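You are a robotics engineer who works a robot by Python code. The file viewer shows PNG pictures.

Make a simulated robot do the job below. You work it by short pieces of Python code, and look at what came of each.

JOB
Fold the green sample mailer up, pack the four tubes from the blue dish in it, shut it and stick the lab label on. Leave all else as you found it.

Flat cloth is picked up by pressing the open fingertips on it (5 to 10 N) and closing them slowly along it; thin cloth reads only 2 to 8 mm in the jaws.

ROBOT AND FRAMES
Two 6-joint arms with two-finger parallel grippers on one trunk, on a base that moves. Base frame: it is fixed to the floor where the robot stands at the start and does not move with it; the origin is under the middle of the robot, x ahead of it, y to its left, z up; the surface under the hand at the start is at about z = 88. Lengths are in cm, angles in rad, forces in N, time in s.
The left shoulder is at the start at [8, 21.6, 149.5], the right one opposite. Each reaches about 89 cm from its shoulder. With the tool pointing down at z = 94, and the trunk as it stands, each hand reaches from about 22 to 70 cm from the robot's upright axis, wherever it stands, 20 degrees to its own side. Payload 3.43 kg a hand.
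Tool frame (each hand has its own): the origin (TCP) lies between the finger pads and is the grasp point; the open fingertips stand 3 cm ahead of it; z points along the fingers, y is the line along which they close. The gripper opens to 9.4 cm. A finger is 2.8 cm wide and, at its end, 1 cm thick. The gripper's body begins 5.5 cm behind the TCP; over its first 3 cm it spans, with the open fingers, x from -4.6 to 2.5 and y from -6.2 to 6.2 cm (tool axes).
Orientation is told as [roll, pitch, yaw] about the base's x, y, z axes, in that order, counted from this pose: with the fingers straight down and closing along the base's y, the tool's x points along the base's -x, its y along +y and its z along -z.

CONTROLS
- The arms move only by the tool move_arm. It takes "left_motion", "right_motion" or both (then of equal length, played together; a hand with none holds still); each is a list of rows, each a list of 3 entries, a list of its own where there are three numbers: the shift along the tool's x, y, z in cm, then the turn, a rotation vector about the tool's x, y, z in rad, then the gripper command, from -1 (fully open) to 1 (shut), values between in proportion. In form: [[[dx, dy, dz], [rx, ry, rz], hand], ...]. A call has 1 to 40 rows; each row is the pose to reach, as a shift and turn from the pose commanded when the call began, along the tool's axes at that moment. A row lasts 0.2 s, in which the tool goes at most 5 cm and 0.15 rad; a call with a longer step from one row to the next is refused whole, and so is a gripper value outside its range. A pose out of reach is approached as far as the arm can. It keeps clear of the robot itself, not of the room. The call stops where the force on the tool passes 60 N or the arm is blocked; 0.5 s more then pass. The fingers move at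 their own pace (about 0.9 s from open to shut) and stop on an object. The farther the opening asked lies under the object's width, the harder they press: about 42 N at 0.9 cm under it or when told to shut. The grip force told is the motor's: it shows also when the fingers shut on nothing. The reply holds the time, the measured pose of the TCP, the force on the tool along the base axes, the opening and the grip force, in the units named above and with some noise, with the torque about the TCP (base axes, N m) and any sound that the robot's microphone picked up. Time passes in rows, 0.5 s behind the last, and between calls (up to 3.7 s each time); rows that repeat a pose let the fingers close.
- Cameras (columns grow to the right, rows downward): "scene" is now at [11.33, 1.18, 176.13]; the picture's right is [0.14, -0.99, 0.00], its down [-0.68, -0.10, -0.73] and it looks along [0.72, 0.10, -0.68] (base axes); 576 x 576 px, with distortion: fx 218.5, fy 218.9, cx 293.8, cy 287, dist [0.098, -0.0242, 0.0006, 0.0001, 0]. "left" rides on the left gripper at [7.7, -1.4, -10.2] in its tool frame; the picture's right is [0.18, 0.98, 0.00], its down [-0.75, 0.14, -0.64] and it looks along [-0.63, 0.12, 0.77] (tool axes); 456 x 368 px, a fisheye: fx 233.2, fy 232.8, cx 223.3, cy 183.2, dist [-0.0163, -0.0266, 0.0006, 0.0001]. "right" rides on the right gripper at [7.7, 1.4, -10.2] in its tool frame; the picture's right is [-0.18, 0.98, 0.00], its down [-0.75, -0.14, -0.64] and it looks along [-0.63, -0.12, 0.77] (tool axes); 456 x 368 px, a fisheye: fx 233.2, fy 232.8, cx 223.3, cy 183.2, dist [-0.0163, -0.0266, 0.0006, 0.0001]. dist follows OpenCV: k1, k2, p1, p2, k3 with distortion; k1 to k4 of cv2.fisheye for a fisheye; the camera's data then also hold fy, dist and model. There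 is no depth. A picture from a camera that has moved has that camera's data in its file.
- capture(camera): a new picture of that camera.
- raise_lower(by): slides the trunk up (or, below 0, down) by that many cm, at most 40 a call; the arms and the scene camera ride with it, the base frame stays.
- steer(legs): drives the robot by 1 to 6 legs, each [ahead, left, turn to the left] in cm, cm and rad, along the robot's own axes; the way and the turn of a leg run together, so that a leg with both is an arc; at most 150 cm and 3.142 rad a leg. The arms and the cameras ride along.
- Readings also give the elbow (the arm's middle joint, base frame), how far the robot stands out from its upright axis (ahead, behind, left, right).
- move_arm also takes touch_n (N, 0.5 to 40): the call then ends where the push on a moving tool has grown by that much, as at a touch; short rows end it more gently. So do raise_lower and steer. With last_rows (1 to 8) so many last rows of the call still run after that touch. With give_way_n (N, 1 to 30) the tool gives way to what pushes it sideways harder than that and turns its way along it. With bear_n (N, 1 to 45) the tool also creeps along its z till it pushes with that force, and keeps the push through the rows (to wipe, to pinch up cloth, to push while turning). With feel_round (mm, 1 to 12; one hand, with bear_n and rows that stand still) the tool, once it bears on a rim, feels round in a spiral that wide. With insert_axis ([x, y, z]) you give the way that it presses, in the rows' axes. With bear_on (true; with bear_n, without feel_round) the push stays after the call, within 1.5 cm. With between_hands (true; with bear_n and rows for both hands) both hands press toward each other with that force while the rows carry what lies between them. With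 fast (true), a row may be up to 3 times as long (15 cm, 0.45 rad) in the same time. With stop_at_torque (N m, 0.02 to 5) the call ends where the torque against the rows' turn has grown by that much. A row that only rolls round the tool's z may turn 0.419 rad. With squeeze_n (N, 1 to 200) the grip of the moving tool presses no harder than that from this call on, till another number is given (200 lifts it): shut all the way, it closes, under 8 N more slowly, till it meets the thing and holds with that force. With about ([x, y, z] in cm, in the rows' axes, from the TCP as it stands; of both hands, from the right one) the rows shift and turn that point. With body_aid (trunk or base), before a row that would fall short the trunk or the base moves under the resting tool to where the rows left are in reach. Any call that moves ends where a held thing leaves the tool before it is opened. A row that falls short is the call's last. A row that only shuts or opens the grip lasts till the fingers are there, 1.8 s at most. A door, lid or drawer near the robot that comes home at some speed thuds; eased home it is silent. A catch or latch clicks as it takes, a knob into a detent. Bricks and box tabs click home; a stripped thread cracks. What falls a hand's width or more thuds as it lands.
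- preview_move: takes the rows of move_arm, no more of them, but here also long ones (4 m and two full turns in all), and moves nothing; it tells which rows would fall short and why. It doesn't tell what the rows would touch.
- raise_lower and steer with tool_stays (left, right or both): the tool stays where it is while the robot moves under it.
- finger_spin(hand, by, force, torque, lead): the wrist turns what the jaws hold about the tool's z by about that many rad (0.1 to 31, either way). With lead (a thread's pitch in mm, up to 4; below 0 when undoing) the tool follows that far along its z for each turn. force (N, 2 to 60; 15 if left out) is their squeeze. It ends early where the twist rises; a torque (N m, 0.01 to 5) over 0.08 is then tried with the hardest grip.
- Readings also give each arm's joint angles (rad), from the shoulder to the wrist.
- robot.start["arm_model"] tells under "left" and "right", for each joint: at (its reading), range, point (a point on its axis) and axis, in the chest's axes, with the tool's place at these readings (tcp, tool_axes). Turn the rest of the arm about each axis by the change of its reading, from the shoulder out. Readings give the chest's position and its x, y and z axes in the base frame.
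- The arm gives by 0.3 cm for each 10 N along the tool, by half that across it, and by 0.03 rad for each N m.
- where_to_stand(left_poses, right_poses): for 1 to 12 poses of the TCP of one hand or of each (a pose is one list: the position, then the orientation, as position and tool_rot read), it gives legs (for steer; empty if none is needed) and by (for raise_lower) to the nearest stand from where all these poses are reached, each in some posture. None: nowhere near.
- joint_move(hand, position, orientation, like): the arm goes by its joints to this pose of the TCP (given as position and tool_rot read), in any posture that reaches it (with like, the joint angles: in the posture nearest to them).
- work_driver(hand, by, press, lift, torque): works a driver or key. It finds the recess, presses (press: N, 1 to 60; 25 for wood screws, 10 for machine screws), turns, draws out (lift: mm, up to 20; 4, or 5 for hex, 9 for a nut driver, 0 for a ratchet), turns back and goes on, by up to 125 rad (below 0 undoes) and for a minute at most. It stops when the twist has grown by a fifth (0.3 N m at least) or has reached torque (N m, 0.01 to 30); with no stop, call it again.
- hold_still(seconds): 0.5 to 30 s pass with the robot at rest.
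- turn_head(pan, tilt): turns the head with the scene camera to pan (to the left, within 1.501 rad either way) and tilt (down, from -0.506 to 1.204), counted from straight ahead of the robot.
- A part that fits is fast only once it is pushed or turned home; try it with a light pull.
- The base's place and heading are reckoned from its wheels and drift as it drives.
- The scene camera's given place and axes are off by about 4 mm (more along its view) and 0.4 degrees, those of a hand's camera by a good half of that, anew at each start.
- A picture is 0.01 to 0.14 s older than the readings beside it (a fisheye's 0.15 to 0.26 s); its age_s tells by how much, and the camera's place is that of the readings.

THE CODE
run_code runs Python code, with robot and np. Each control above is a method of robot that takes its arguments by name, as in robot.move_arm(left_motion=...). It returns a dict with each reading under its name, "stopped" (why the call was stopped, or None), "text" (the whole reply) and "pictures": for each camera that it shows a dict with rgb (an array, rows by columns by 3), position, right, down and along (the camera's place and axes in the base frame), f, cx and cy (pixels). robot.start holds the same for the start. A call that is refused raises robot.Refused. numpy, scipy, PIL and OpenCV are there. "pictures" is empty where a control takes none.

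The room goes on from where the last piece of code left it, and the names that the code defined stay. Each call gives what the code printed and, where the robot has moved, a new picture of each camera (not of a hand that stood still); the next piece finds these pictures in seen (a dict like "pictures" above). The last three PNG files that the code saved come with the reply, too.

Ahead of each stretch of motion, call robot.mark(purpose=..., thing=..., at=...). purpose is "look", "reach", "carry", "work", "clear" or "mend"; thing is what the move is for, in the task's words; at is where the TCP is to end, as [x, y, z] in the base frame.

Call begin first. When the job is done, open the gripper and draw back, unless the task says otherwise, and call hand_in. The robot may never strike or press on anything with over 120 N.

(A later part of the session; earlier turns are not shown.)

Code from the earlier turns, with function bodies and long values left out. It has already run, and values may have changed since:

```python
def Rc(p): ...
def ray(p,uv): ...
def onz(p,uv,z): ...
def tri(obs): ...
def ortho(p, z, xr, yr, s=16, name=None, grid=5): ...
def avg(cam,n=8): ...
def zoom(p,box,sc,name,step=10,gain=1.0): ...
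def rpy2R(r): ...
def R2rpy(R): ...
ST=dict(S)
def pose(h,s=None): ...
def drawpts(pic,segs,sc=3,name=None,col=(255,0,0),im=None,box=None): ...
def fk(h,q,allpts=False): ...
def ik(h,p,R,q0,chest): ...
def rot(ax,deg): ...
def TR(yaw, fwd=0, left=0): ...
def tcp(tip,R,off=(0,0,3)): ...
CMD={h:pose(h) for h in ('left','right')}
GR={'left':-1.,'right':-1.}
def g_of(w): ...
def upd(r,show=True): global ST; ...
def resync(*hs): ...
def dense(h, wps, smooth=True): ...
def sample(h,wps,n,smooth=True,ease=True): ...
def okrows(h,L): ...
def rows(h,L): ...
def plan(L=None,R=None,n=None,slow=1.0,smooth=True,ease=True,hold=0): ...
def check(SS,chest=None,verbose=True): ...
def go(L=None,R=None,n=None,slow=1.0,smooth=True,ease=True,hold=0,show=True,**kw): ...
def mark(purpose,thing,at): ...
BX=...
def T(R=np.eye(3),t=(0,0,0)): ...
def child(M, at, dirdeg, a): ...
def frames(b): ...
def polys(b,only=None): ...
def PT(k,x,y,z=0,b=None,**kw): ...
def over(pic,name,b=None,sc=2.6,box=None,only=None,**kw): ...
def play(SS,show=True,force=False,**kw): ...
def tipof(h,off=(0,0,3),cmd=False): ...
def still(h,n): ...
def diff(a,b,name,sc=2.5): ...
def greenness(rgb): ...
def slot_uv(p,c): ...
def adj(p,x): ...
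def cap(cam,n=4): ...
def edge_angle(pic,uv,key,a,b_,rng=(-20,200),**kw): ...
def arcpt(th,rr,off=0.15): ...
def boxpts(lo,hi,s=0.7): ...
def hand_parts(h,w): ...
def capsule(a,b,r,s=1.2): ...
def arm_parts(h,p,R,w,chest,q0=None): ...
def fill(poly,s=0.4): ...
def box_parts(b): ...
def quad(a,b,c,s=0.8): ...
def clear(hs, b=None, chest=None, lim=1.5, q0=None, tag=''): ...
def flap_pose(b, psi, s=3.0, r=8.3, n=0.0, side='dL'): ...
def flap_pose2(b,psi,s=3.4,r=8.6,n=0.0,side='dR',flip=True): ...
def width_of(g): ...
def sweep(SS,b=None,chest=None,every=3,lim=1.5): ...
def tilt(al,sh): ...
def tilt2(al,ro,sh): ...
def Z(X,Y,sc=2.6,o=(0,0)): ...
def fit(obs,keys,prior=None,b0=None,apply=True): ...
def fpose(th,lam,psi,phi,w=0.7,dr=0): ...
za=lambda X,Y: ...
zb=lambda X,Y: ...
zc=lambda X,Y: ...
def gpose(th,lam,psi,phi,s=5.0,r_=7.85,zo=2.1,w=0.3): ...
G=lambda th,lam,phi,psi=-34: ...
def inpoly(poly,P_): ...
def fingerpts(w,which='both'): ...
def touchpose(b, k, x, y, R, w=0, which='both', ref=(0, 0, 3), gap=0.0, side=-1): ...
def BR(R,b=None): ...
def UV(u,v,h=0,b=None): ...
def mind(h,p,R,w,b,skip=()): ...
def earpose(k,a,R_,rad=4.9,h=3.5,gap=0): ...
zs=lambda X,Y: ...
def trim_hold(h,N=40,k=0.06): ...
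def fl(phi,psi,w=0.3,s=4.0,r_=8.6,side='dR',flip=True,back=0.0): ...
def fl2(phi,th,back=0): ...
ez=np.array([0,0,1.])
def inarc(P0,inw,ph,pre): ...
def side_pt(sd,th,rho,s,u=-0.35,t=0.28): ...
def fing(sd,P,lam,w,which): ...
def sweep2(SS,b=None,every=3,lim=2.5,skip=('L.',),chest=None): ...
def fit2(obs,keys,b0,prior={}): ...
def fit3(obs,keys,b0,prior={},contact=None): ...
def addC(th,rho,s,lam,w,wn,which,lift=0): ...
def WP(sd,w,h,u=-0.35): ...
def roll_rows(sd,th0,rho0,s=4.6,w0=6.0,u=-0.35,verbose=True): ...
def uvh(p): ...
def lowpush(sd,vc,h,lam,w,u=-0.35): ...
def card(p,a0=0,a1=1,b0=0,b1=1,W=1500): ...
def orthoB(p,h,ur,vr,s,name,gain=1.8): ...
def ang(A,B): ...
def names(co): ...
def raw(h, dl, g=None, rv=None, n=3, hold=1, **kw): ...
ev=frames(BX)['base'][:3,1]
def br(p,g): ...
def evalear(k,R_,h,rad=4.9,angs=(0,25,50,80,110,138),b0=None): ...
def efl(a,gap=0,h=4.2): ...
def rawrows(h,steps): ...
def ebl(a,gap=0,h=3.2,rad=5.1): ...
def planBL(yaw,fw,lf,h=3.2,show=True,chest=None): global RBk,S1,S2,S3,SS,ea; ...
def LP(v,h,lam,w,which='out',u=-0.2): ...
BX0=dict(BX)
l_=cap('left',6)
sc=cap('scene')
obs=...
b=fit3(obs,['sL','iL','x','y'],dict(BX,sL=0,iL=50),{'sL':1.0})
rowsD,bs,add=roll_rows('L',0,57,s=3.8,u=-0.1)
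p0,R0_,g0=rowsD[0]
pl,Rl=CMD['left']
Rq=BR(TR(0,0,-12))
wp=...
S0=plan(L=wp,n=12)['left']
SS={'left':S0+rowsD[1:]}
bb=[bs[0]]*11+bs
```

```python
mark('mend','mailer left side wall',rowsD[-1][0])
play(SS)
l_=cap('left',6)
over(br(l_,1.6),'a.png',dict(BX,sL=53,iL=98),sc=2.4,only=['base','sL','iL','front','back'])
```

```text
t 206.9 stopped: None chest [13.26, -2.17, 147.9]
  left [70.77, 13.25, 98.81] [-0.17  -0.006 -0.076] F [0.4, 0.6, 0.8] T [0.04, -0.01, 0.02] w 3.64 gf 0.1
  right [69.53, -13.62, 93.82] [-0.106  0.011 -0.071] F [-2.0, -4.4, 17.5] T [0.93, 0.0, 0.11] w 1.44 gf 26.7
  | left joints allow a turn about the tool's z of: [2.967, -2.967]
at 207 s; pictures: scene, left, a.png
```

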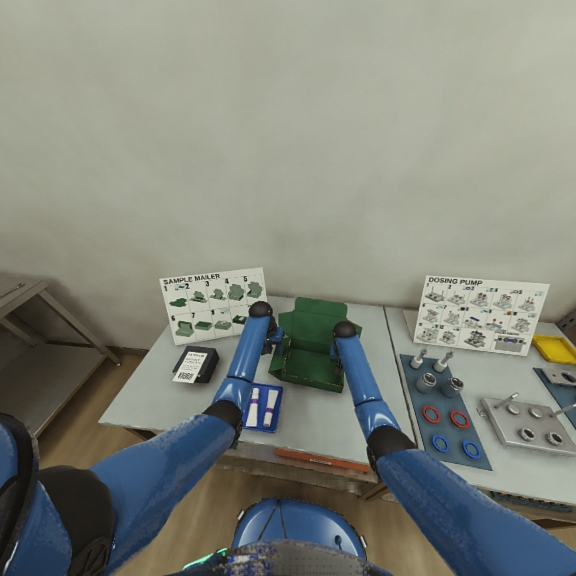

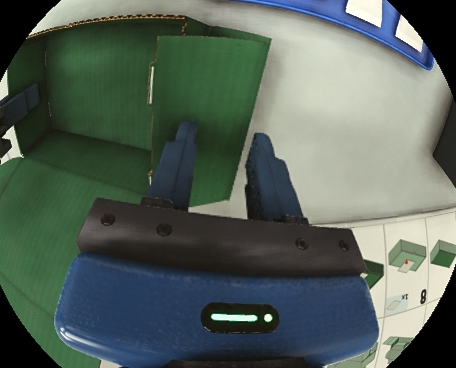

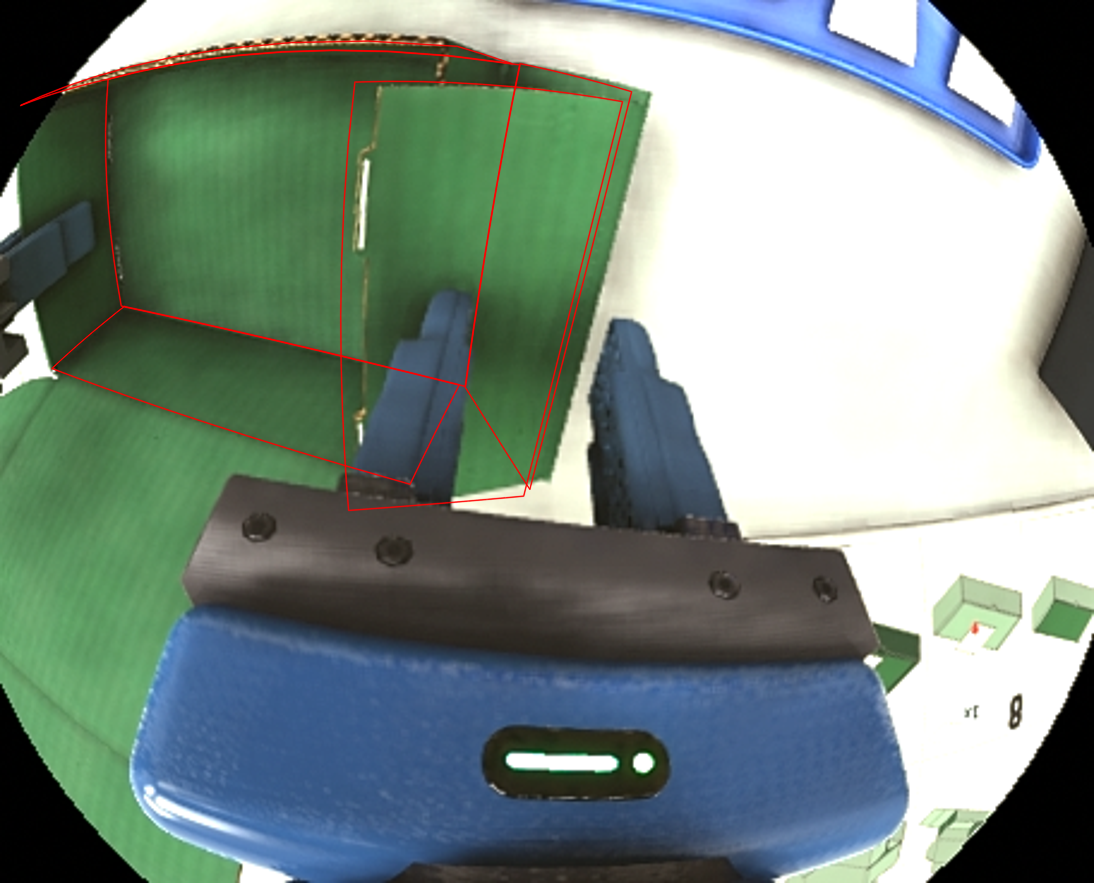

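```python
rowsD,bs,add=roll_rows('L',0,57,s=4.4,u=-0.1)
for th,rho,lam,w in ((54,102,8,4.3),(62,102,6,4.9),(70,102,4,5.5),(77,102,2,5.5),(82,105,1,5.5),(86,110,0,5.5),(88,117,0,5.1),(88,126,0,4.55),(89,136,-1,4.1),(89,147,-2,3.6)): add(th,rho,lam,w)
print(uvh(tipof('left',(0,-2.8,3),cmd=True)))
SS={'left':rowsD}; check(SS); sweep2(SS,lambda i:bs[i],every=1,lim=1.3,skip=('R.',))
mark('work','mailer left side wall',rowsD[-1][0])
play(SS)
l_=cap('left',6)
over(br(l_,1.6),'a.png',dict(BX,sL=89,iL=147),sc=2.4,only=['base','sL','iL','front','back'])
orthoB(l_,7.0,(-9,-1),(7,14),100,'c.png',2.0)
```

```text
0 54 102 w 4.3 contact [11.25  8.27] outer pad [16.5   7.53]
1 62 102 w 4.9 contact [10.1   8.18] outer pad [15.96  7.56]
2 70 102 w 5.5 contact [8.97 7.92] outer pad [15.46  7.47]
3 77 102 w 5.5 contact [9.02 7.56] outer pad [14.52  7.36]
4 82 105 w 5.5 contact [8.36 7.13] outer pad [13.86  7.04]
5 86 110 w 5.5 contact [7.9  6.59] outer pad [13.4   6.59]
6 88 117 w 5.1 contact [7.76 6.03] outer pad [12.86  6.03]
7 88 126 w 4.5 contact [7.96 5.49] outer pad [12.51  5.49]
8 89 136 w 4.1 contact [8.18 4.89] outer pad [12.28  4.96]
9 89 147 w 3.6 contact [8.62 4.36] outer pad [12.22  4.49]
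[-0.1  12.1   8.25]
left rows 10 err 0.00 margin 0.23 jump 0.04 elbow 116.3 q [-0.24  0.43  0.    1.24 -0.03 -1.68  0.15]
0 L e0.0 m0.23; R e0.0 m0.35; L.f-/iL 0.2
1 L e0.0 m0.23; R e0.0 m0.35; L.f-/iL 0.2
2 L e0.0 m0.23; R e0.0 m0.35; L.f-/iL 0.2
3 L e0.0 m0.24; R e0.0 m0.35; L.f-/iL 0.2
4 L e0.0 m0.25; R e0.0 m0.35; L.f-/iL 0.2
5 L e0.0 m0.26; R e0.0 m0.35; L.f-/iL 0.2
6 L e0.0 m0.28; R e0.0 m0.35; L.f+/eBL 1.3; L.f+/sL 1.1; L.f-/iL 0.2
7 L e0.0 m0.30; R e0.0 m0.35; L.f+/eBL 0.8; L.f+/sL 0.8; L.f-/iL 0.2
8 L e0.0 m0.31; R e0.0 m0.35; L.f+/eFL 1.1; L.f+/eBL 0.5; L.f+/sL 0.7; L.f-/iL 0.2
9 L e0.0 m0.33; R e0.0 m0.35; L.f+/eFL 1.0; L.f+/eBL 0.5; L.f+/sL 0.6; L.f-/iL 0.2
t 209.3 stopped: None chest [12.73, -2.39, 148.0]
  left [70.4, 7.99, 97.86] [ 0.027 -0.006 -0.074] F [-11.9, -1.5, 46.7] T [0.01, 0.42, 0.19] w 4.43 gf 18.6
  right [69.48, -13.62, 93.82] [-0.104  0.01  -0.071] F [8.7, -1.7, 9.3] T [0.89, 0.22, 0.07] w 1.44 gf 26.9
  | left joints allow a turn about the tool's z of: [3.142, -2.793]
at 210 s; pictures: scene, left, a.png, c.png
```

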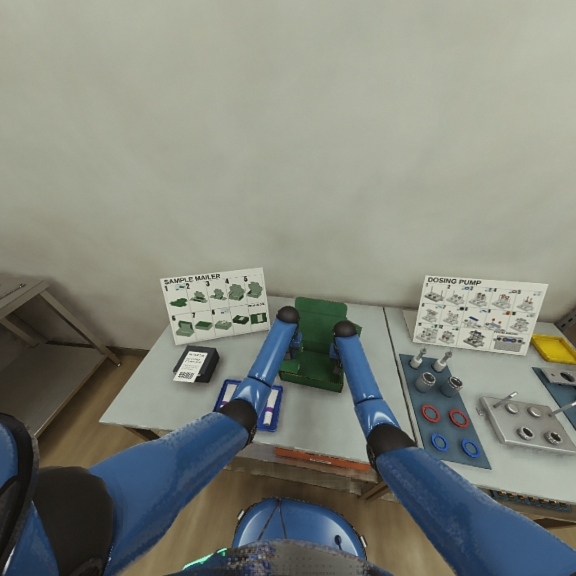

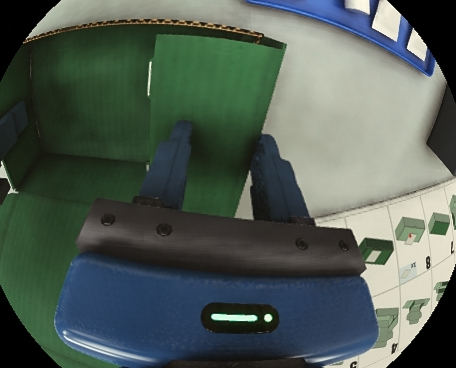

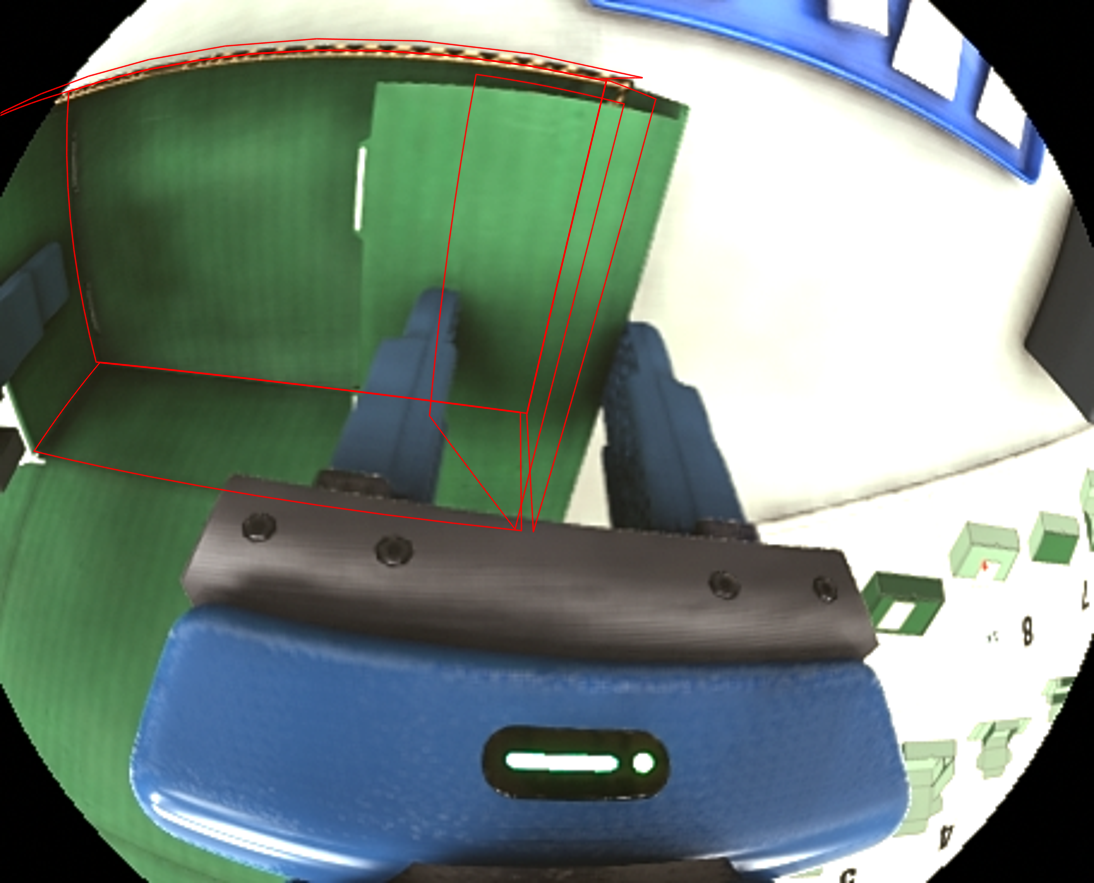

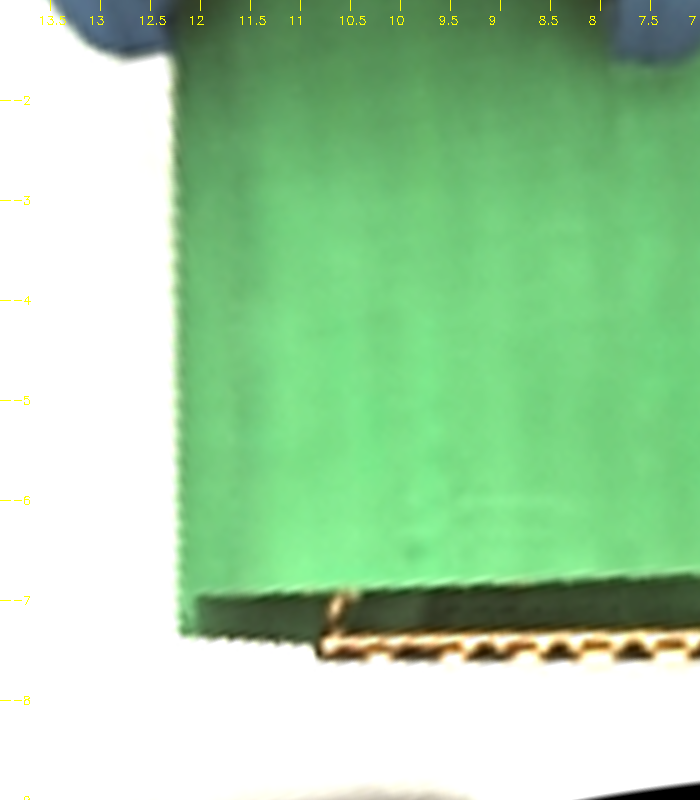

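```python
CMD['left']=(rowsD[-1][0].copy(),rowsD[-1][1].copy()); GR['left']=rowsD[-1][2]
w0=ST['left_width']; o=uvh(tipof('left',(0,w0/2,3))); i_=uvh(tipof('left',(0,-w0/2,3))); print('outer',o,'inner',i_)
def two(vo,hi,lam,w,u=-0.1):
    # vo: v of the outer pad at the wall's top (h=6.9); hi: height of the inner tip corner
    R_=BR(TR(0,0,-lam)); s_,c_=np.sin(np.radians(lam)),np.cos(np.radians(lam))
    ho=hi-w*s_; vt=vo-(6.9-ho)*s_/c_
    p_=tcp(UV(u,vt,ho),R_,(0,w/2,3)); return (p_,R_,g_of(w))
vo=o[1]
rowsI=[two(vo+0.05,5.8,1,4.5),two(vo+0.1,6.9,6,4.5),two(vo+0.05,7.25,11,4.5),two(vo-0.4,7.3,12,4.5),two(vo-0.85,7.25,12,4.5),two(vo-1.05,7.15,11,4.5)]
for r in rowsI: print(uvh(r[0]+r[1]@np.array([0,2.25,3])),uvh(r[0]+r[1]@np.array([0,-2.25,3])))
mark('mend','mailer left side wall',rowsI[-1][0])
play({'left':rowsI})
l_=cap('left',6); orthoB(l_,7.0,(-9,-1),(7,14),100,'c.png',2.0)
w0=ST['left_width']; print('outer',uvh(tipof('left',(0,w0/2,3))),'inner',uvh(tipof('left',(0,-w0/2,3))))
```

```text
outer [-0.1  12.31  6.64] inner [-0.08  7.88  6.52]
[-0.1  12.34  5.44] [-0.1   7.84  5.52]
[-0.1  12.36  6.15] [-0.1   7.89  6.62]
[-0.1  12.26  6.11] [-0.1   7.84  6.97]
[-0.1  11.8   6.08] [-0.1   7.39  7.02]
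[-0.1  11.34  6.03] [-0.1   6.93  6.97]
[-0.1  11.14  6.01] [-0.1   6.72  6.87]
t 211.3 stopped: None chest [13.02, -2.26, 148.01]
  left [70.42, 7.6, 98.33] [-0.184 -0.005 -0.079] F [-0.7, 2.6, 17.2] T [0.4, 0.08, 0.02] w 4.47 gf 0.1
  right [69.46, -13.61, 93.82] [-0.104  0.01  -0.071] F [-3.2, -2.8, 16.4] T [0.93, -0.67, 0.02] w 1.44 gf 26.4
  | left joints allow a turn about the tool's z of: [2.967, -2.793]
outer [-0.04 11.28  6.69] inner [-0.04  6.88  7.51]
at 211 s; pictures: scene, left, c.png
```

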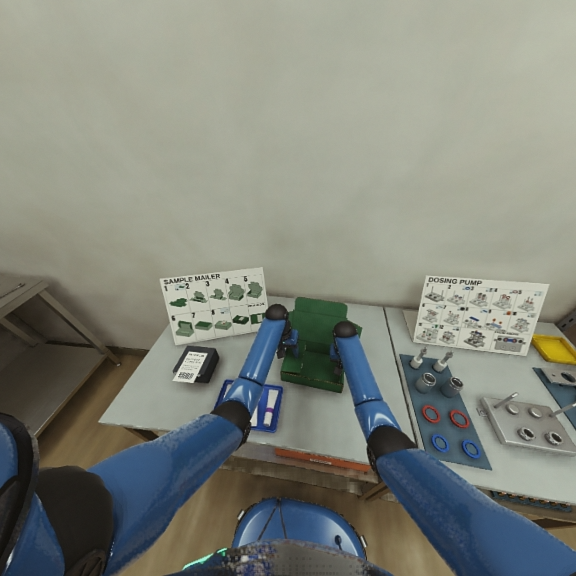

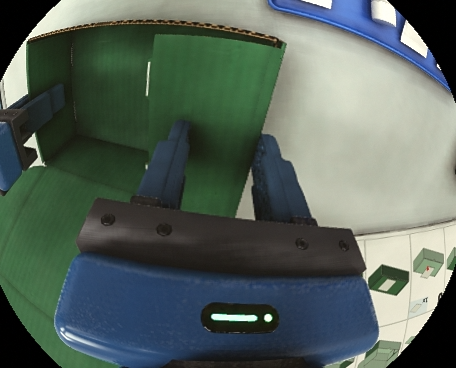

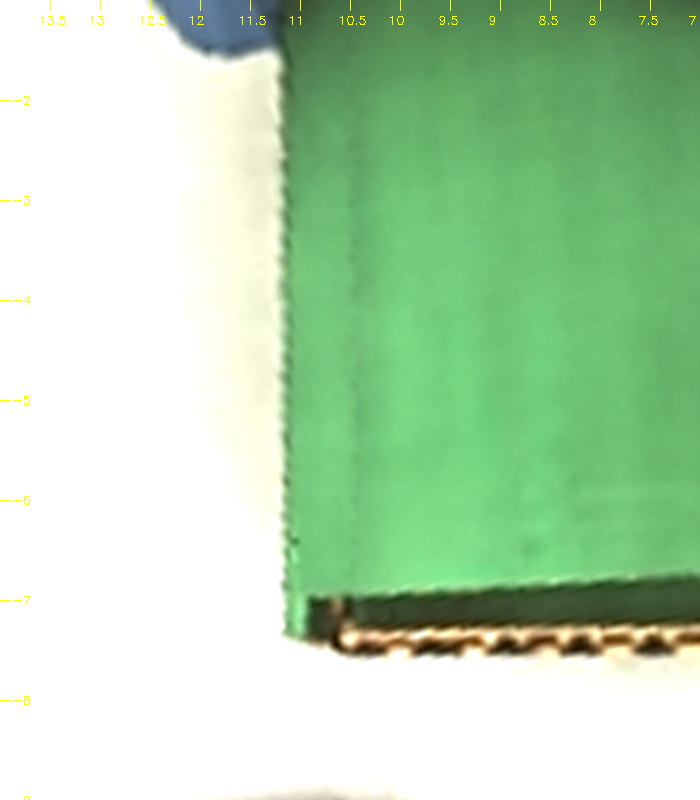

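```python
CMD['left']=(rowsI[-1][0].copy(),rowsI[-1][1].copy())
def inn(vi,hi,lam,w=None,vo=11.42,u=-0.1):
    l=np.radians(lam)
    if w is None: w=(vo-vi)/np.cos(l) if lam>0 else (vo-vi)*np.cos(l)-(6.9-hi)*np.sin(l)
    p_,R_=fing('L',UV(u,vi,hi),lam,w,'in'); print(round(w,2),'inner',(vi,hi),'outer',uvh(p_+R_@np.array([0,w/2,3]))[1:]); return (p_,R_,g_of(w))
rowsJ=[inn(6.85,7.7,10.5,4.5),inn(6.8,7.8,10.5,5.4),inn(6.8,7.7,12,6.4),inn(6.8,7.3,14,6.4),inn(6.85,7.0,14,5.6),inn(6.9,6.8,13,4.75),inn(6.9,6.5,11,4.75)]
mark('mend','mailer left side wall',rowsJ[-1][0])
play({'left':rowsJ})
l_=cap('left',6); orthoB(l_,7.0,(-9,-1),(7,14),100,'c.png',2.0)
w0=ST['left_width']; print('outer',uvh(tipof('left',(0,w0/2,3))),'inner',uvh(tipof('left',(0,-w0/2,3))))
```

```text
4.5 inner (6.85, 7.7) outer [11.27  6.6 ]
5.4 inner (6.8, 7.8) outer [12.11  6.54]
6.4 inner (6.8, 7.7) outer [13.06  6.09]
6.4 inner (6.8, 7.3) outer [13.01  5.47]
5.6 inner (6.85, 7.0) outer [12.28  5.37]
4.75 inner (6.9, 6.8) outer [11.53  5.45]
4.75 inner (6.9, 6.5) outer [11.56  5.31]
t 213.0 stopped: None chest [12.96, -2.16, 147.98]
  left [70.48, 7.88, 98.31] [-0.166 -0.003 -0.075] F [-5.8, 4.2, 32.6] T [0.76, 0.48, 0.01] w 4.74 gf 0.1
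  right [69.46, -13.61, 93.82] [-0.104  0.01  -0.071] F [5.6, -2.1, 11.0] T [1.01, 0.62, 0.15] w 1.44 gf 26.5
  | left joints allow a turn about the tool's z of: [2.967, -2.793]
outer [-0.02 11.75  6.68] inner [0.   7.08 7.46]
at 213 s; pictures: scene, left, c.png
```

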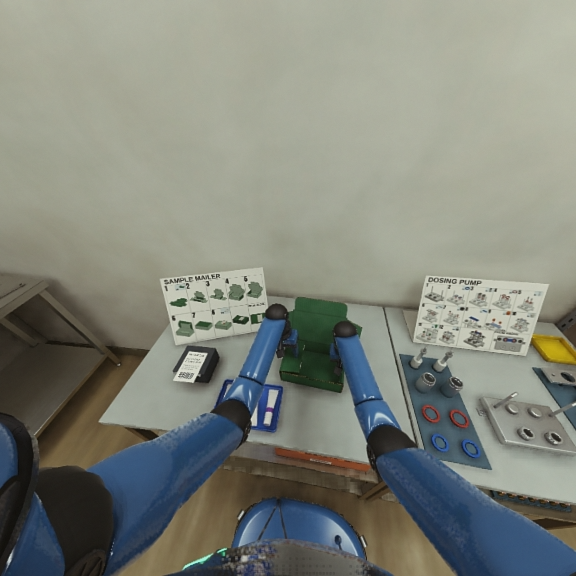

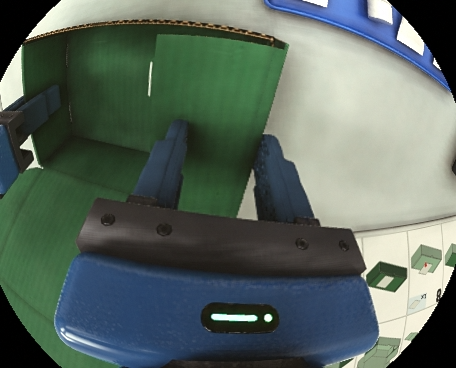

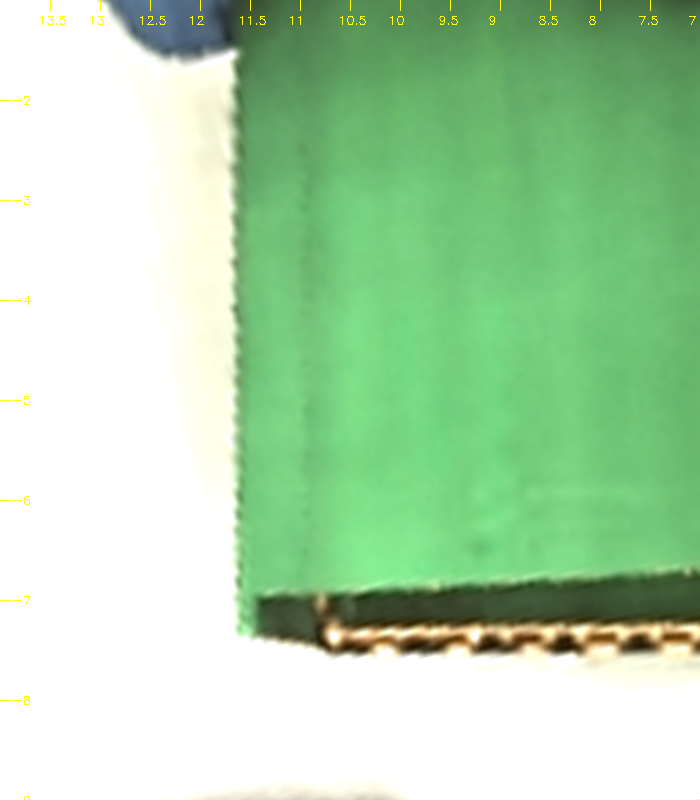

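```python
CMD['left']=(rowsJ[-1][0].copy(),rowsJ[-1][1].copy())
rowsK=[inn(7.0,7.45,7,4.75),inn(6.95,7.6,3,4.75),inn(6.95,7.6,1,4.75),inn(6.95,7.6,1,5.9),inn(6.95,7.6,2,7.0)]
mark('mend','mailer left side wall',rowsK[-1][0])
play({'left':rowsK})
l_=cap('left',6); orthoB(l_,7.0,(-9,-1),(5,15),80,'c.png',2.0)
w0=ST['left_width']; print('outer',uvh(tipof('left',(0,w0/2,3))),'inner',uvh(tipof('left',(0,-w0/2,3))))
```

```text
4.75 inner (7.0, 7.45) outer [11.71  6.59]
4.75 inner (6.95, 7.6) outer [11.69  7.07]
4.75 inner (6.95, 7.6) outer [11.7   7.24]
5.9 inner (6.95, 7.6) outer [12.85  7.22]
7.0 inner (6.95, 7.6) outer [13.95  7.08]
t 215.1 stopped: None chest [13.15, -2.2, 147.89]
  left [70.66, 8.39, 98.38] [-0.034 -0.005 -0.08 ] F [-0.1, 0.2, 2.2] T [-0.04, 0.04, -0.05] w 7.0 gf 0.0
  right [69.47, -13.61, 93.81] [-0.105  0.01  -0.073] F [-1.9, -4.4, 16.3] T [0.99, 0.48, 0.13] w 1.44 gf 26.8
  | left joints allow a turn about the tool's z of: [3.142, -2.793]
outer [ 0.13 13.83  6.98] inner [0.13 6.83 7.22]
at 215 s; pictures: scene, left, c.png
```

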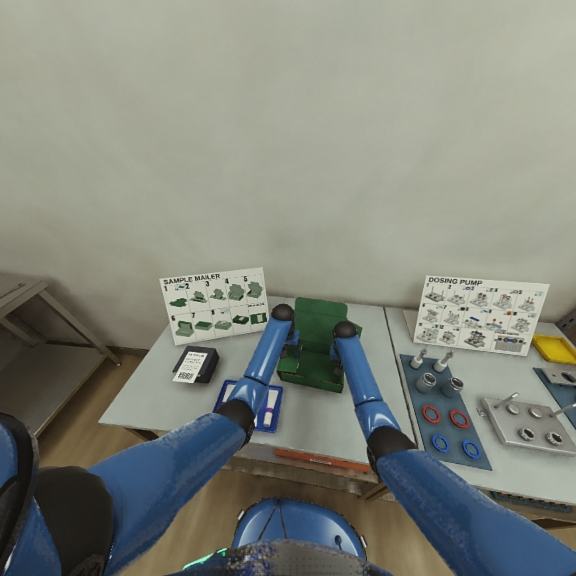

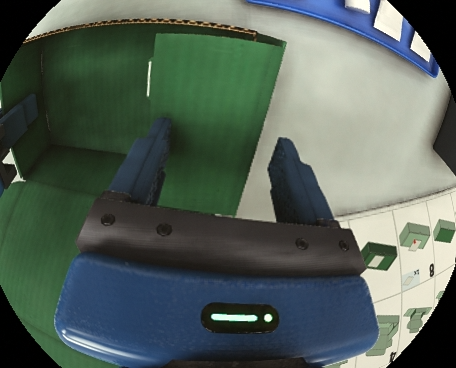

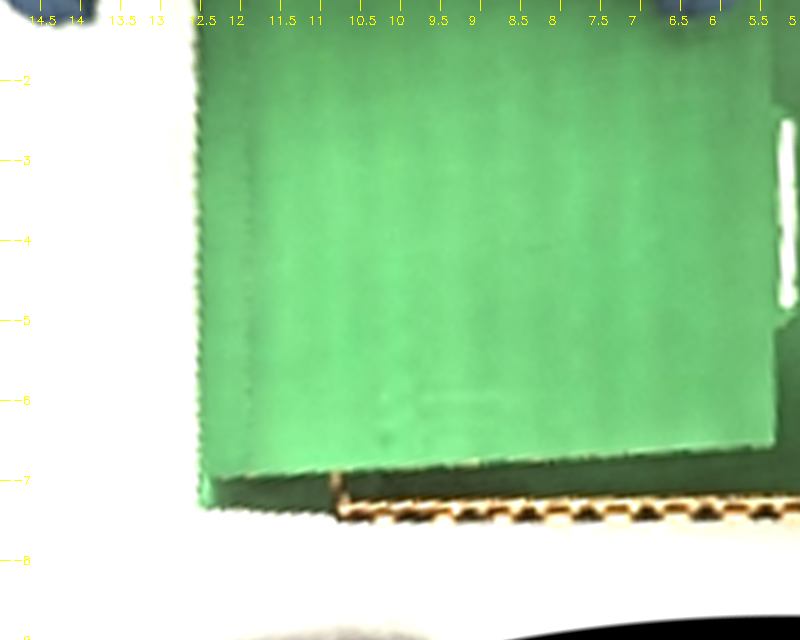

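```python
def UVH(u,v,h): return UV(u,v,h+0.28)
print(uvh(UVH(0,0,0)))
def inn(vi,hi,lam,w=None,vo=11.42,u=0.0):
    l=np.radians(lam)
    if w is None: w=(vo-vi)/np.cos(l) if lam>0 else (vo-vi)*np.cos(l)-(6.8-hi)*np.sin(l)
    p_,R_=fing('L',UVH(u,vi,hi),lam,w,'in'); print(round(w,2),'inner',(vi,hi),'outer',uvh(p_+R_@np.array([0,w/2,3]))[1:]); return (p_,R_,g_of(w))
resync('left')
rowsK=[inn(6.85,7.15,8,7.0),inn(6.85,7.05,14,7.0),inn(6.85,7.0,16,6.3),inn(6.8,6.9,16,5.5),inn(6.75,6.75,15,4.85),inn(6.75,6.55,13,4.85),inn(6.8,6.1,10,4.7)]
rowsK[-1]=(rowsK[-1][0],rowsK[-1][1],rowsK[-2][2])
mark('work','mailer left side wall',rowsK[-1][0])
play({'left':rowsK})
l_=cap('left',6); orthoB(l_,7.0,(-9,-1),(5,15),80,'c.png',2.0)
w0=ST['left_width']; print('outer',uvh(tipof('left',(0,w0/2,3))),'inner',uvh(tipof('left',(0,-w0/2,3))))
```

```text
[0. 0. 0.]
7.0 inner (6.85, 7.15) outer [13.78  6.18]
7.0 inner (6.85, 7.05) outer [13.64  5.36]
6.3 inner (6.85, 7.0) outer [12.91  5.26]
5.5 inner (6.8, 6.9) outer [12.09  5.38]
4.85 inner (6.75, 6.75) outer [11.43  5.49]
4.85 inner (6.75, 6.55) outer [11.48  5.46]
4.7 inner (6.8, 6.1) outer [11.43  5.28]
t 217.1 stopped: None chest [13.15, -2.19, 147.89]
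  left [70.21, 7.78, 96.97] [-0.172  0.    -0.078] F [-0.5, 0.0, 0.8] T [-0.05, -0.01, 0.01] w 5.08 gf 0.1
  right [69.47, -13.61, 93.8] [-0.105  0.008 -0.072] F [-2.5, -3.1, 17.7] T [0.95, 0.31, 0.1] w 1.44 gf 26.4
  | left joints allow a turn about the tool's z of: [2.967, -2.793]
outer [-0.28 11.78  5.3 ] inner [-0.27  6.77  6.17]
at 217 s; pictures: scene, left, c.png
```

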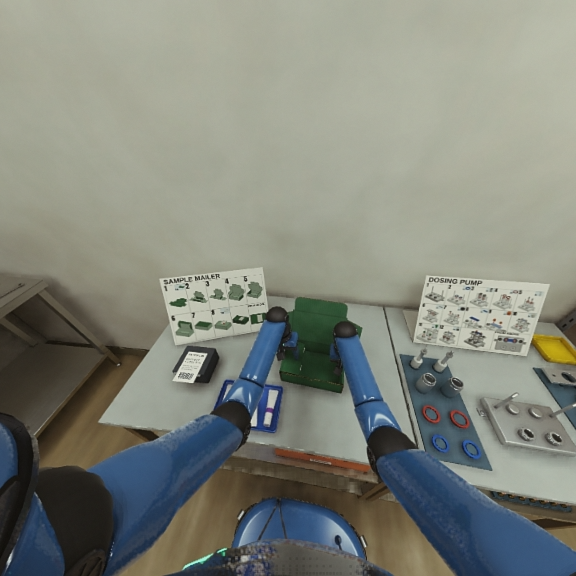

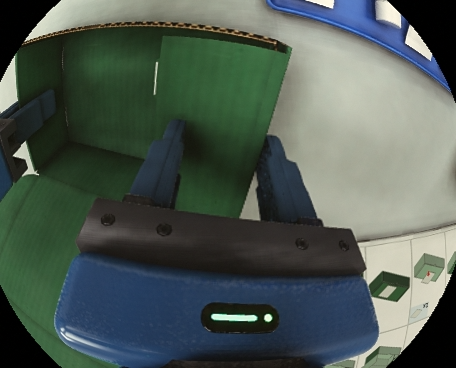

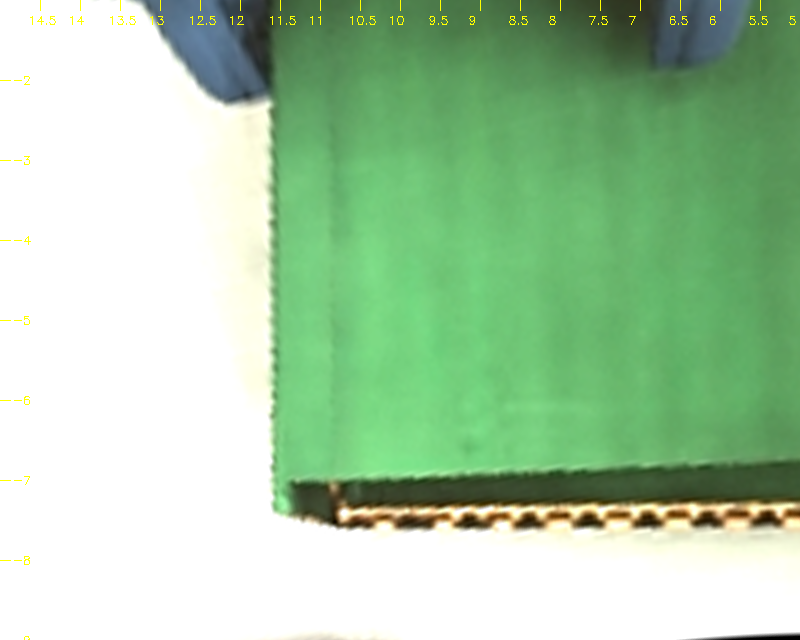

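```python
resync('left')
u_=-0.2
rowsK=[inn(6.8,6.1,9,4.6,u=u_),inn(7.1,5.5,6,4.28,u=u_),inn(7.45,4.85,3,u=u_),inn(7.95,4.2,0,u=u_),inn(8.55,3.7,-2,u=u_),inn(9.15,3.3,-4,u=u_),inn(9.7,3.0,-6,u=u_),inn(10.1,2.8,-7,u=u_)]
mark('work','mailer left side wall',rowsK[-1][0])
play({'left':rowsK},touch_n=15)
l_=cap('left',6); orthoB(l_,7.0,(-9,-1),(7,14),100,'c.png',2.0); orthoB(l_,0,(-9,-1),(7,14),100,'b.png',3.0)
w0=ST['left_width']; print('outer',uvh(tipof('left',(0,w0/2,3))),'inner',uvh(tipof('left',(0,-w0/2,3))))
```

```text
4.6 inner (6.8, 6.1) outer [11.34  5.38]
4.28 inner (7.1, 5.5) outer [11.36  5.05]
3.98 inner (7.45, 4.85) outer [11.42  4.64]
3.47 inner (7.95, 4.2) outer [11.42  4.2 ]
2.98 inner (8.55, 3.7) outer [11.52  3.8 ]
2.51 inner (9.15, 3.3) outer [11.65  3.47]
2.11 inner (9.7, 3.0) outer [11.8   3.22]
1.8 inner (10.1, 2.8) outer [11.88  3.02]
t 219.2 stopped: None chest [13.14, -2.32, 147.91]
  left [70.67, 8.34, 94.56] [ 0.087  0.002 -0.078] F [-1.7, -4.5, 7.6] T [-1.25, 0.21, 0.11] w 2.49 gf 19.8
  right [69.48, -13.61, 93.8] [-0.104  0.009 -0.074] F [-2.5, -1.2, 15.0] T [0.96, -0.24, 0.07] w 1.44 gf 26.5
  | left joints allow a turn about the tool's z of: [3.142, -2.793]
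outer [ 0.12 11.89  3.4 ] inner [0.13 9.41 3.18]
at 219 s; pictures: scene, left, c.png, b.png
```

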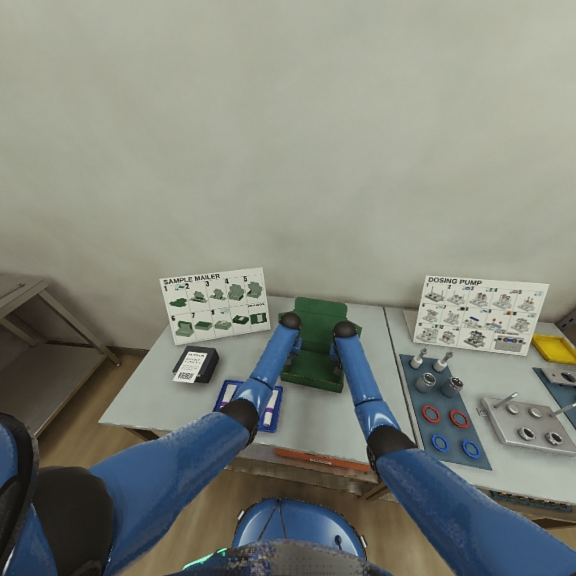

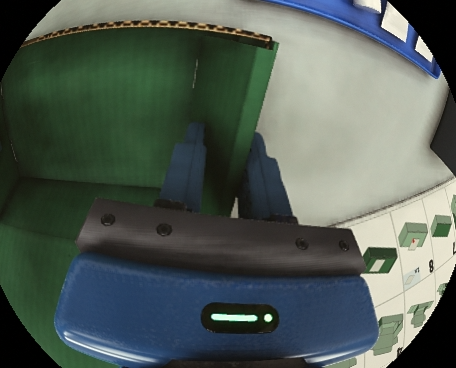

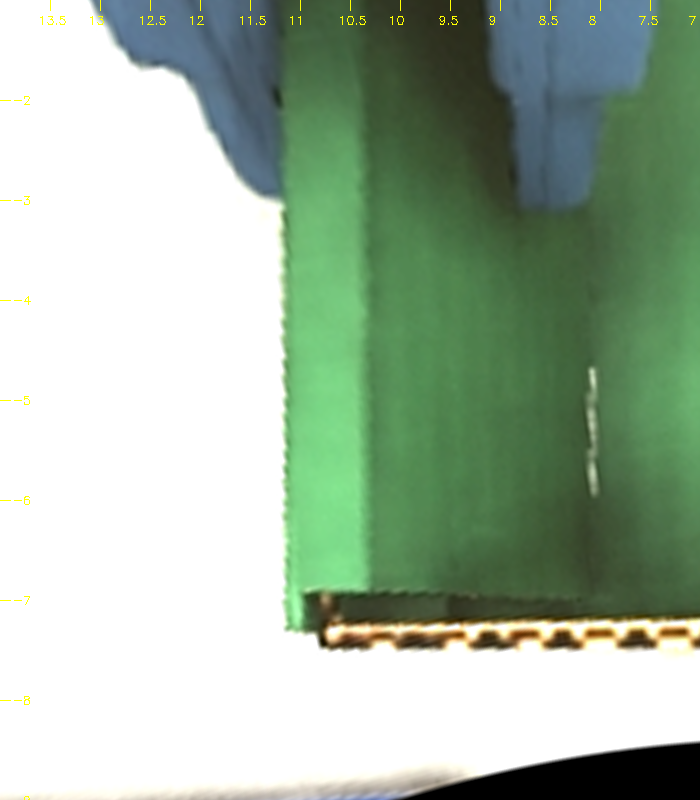

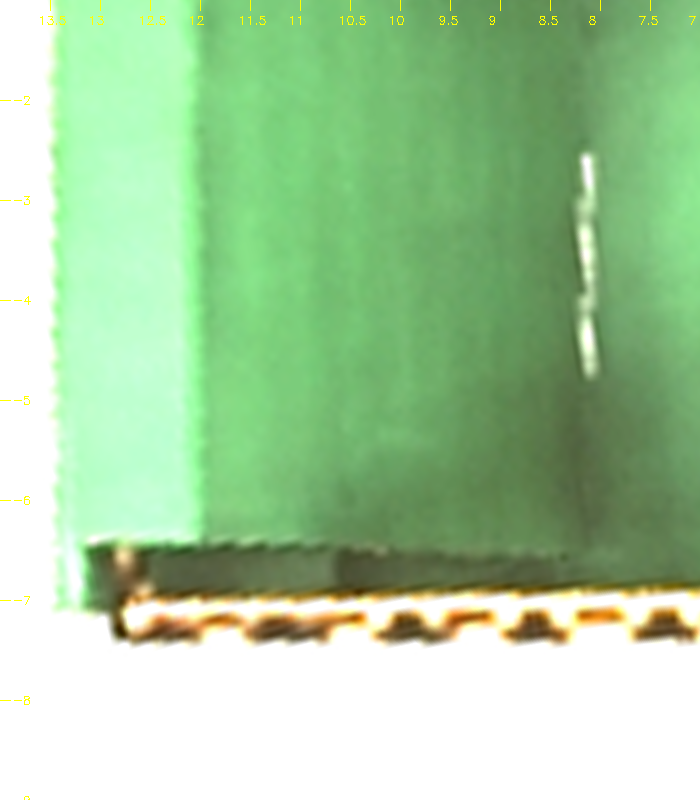

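```python
CMD['left']=(rowsK[-1][0].copy(),rowsK[-1][1].copy())
R7=BR(TR(0,0,7))
rowsK=[(tcp(UVH(-0.1,11.0,3.3),R7),R7,g_of(1.5)),(tcp(UVH(-0.05,11.1,3.55),R7),R7,1.0),(tcp(UVH(0,11.2,3.6),R7),R7,1.0),(tcp(UVH(0,11.2,3.6),R7),R7,1.0)]
mark('work','mailer left side tabs',rowsK[-1][0])
play({'left':rowsK},squeeze_n=200)
l_=cap('left',6); orthoB(l_,7.0,(-9,-1),(7,14),100,'c.png',2.0); orthoB(l_,0,(-9,-1),(7,14),100,'b.png',3.0)
w0=ST['left_width']; print('outer',uvh(tipof('left',(0,w0/2,3))),'inner',uvh(tipof('left',(0,-w0/2,3))))
```

```text
t 220.7 stopped: None chest [13.14, -2.19, 147.92]
  left [70.9, 8.87, 94.85] [ 0.073  0.005 -0.078] F [0.8, -2.4, 0.5] T [-1.36, 0.2, 0.0] w 1.48 gf 33.0
  right [69.4, -13.42, 93.79] [-0.105  0.008 -0.077] F [-3.7, -0.6, 17.4] T [0.93, -0.04, -0.06] w 1.45 gf 26.6
  | left joints allow a turn about the tool's z of: [3.142, -2.793]
outer [ 0.3  11.89  3.63] inner [ 0.31 10.41  3.52]
at 221 s; pictures: scene, left, c.png, b.png
```

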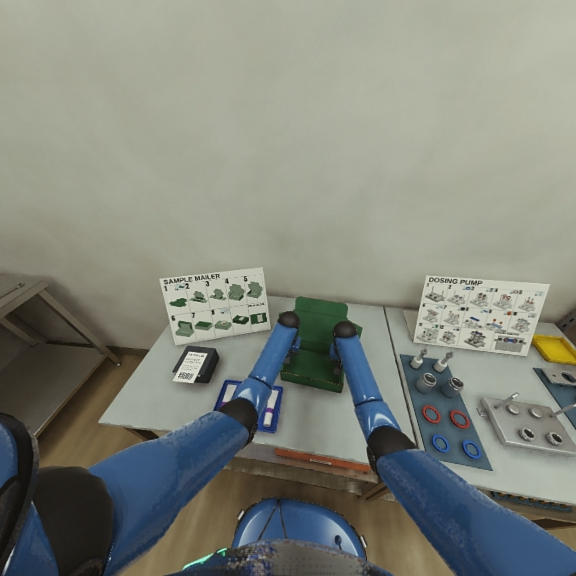

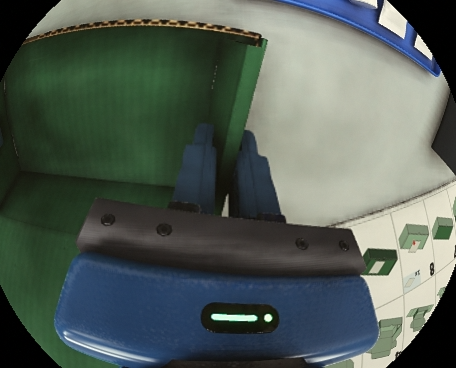

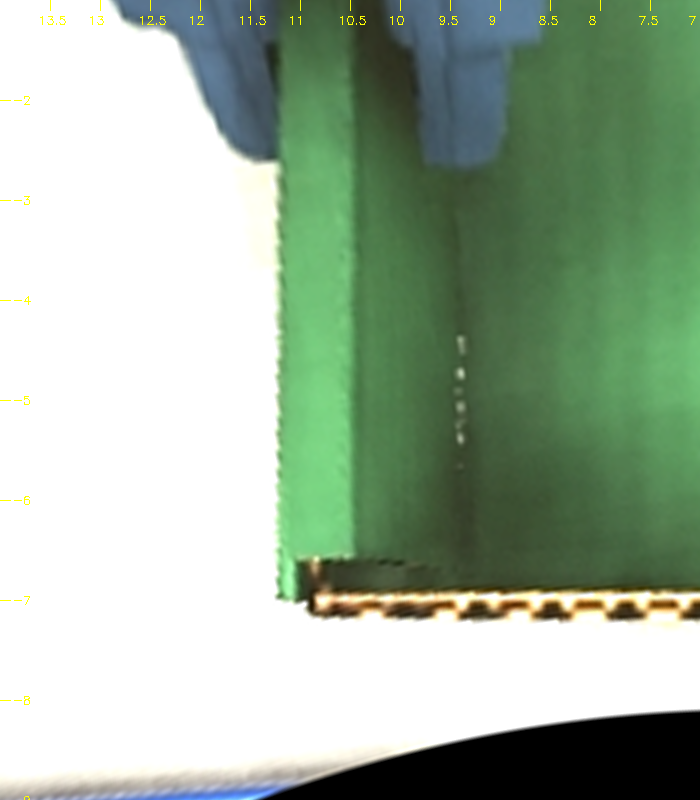

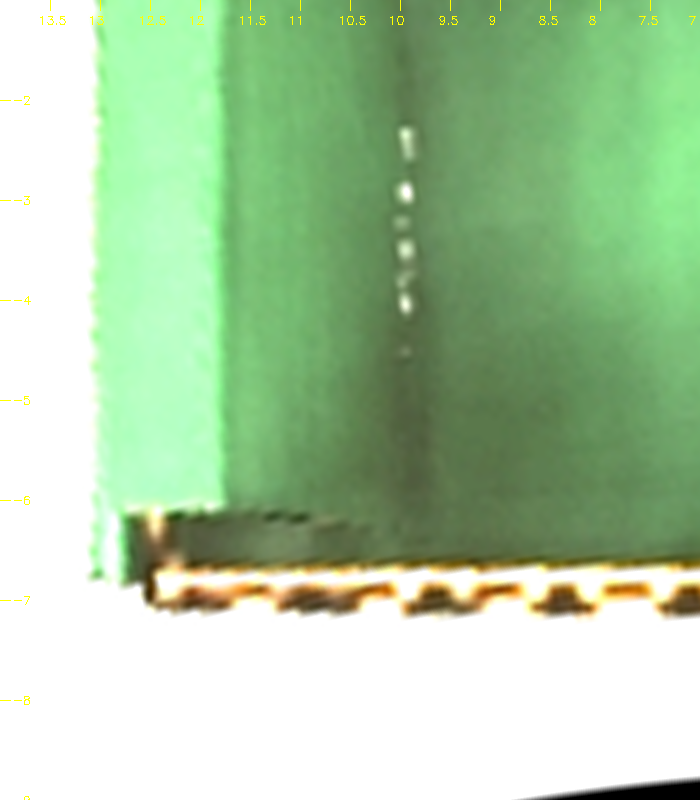

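```python
CMD['left']=(rowsK[-1][0].copy(),rowsK[-1][1].copy())
R5=BR(TR(0,0,5.5)); R10=BR(TR(0,0,10))
rowsK=[(tcp(UVH(0.1,11.1,3.5),R5),R5,g_of(2.5)),(tcp(UVH(0.1,11.15,2.6),R5),R5,g_of(2.5)),(tcp(UVH(0.1,11.25,1.4),R7),R7,g_of(2.5)),(tcp(UVH(0.1,11.4,1.25),R10),R10,1.0),(tcp(UVH(0.1,11.55,1.2),R10),R10,1.0),(tcp(UVH(0.1,11.6,1.15),R10),R10,1.0),(tcp(UVH(0.1,11.6,1.15),R10),R10,1.0)]
check({'left':rowsK}); sweep2({'left':rowsK},dict(BX,sL=90,iL=175),every=3,lim=1.0,skip=('R.',))
mark('work','mailer left side tabs',rowsK[-1][0])
play({'left':rowsK},squeeze_n=200)
l_=cap('left',6); orthoB(l_,7.0,(-9,-1),(7,14),100,'c.png',2.0); orthoB(l_,0,(-9,-1),(7,14),100,'b.png',3.0)
w0=ST['left_width']; print('outer',uvh(tipof('left',(0,w0/2,3))),'inner',uvh(tipof('left',(0,-w0/2,3))))
```

```text
left rows 7 err 0.00 margin 0.36 jump 0.05 elbow 116.9 q [-0.27  0.47  0.    1.08 -0.17 -1.57  0.2 ]
0 L e0.0 m0.36; R e0.0 m0.35; L.f+/eFL 1.0; L.f+/eBL 0.4; L.f+/sL 0.6; L.f-/iL 0.3
3 L e0.0 m0.43; R e0.0 m0.35; L.f+/eFL 0.1; L.f+/eBL 0.1; L.f+/sL 0.1; L.f+/iL 0.2; L.f-/eFL 0.1; L.f-/eBL 0.3; L.f-/sL 0.2; L.f-/iL 0.1; L.wrist/R.wrist 7.3
6 L e0.0 m0.43; R e0.0 m0.35; L.f+/eFL 0.1; L.f+/eBL 0.1; L.f+/sL 0.0; L.f+/iL 0.2; L.f-/eFL 0.1; L.f-/eBL 0.2; L.f-/sL 0.1; L.f-/iL 0.1; L.wrist/R.wrist 7.5
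t 222.2 stopped: None chest [12.95, -2.27, 147.79]
  left [70.8, 9.05, 93.01] [ 0.115  0.004 -0.079] F [-7.6, 1.4, 16.1] T [-1.83, -0.15, 0.09] w 1.55 gf 41.9
  right [69.4, -13.41, 93.79] [-0.105  0.008 -0.077] F [4.1, -2.7, 13.3] T [0.97, 0.24, -0.07] w 1.44 gf 26.9
  | left joints allow a turn about the tool's z of: [3.142, -2.793] | heard: click, click
outer [ 0.19 12.22  1.84] inner [ 0.19 10.68  1.66]
at 222 s; pictures: scene, left, c.png, b.png
```

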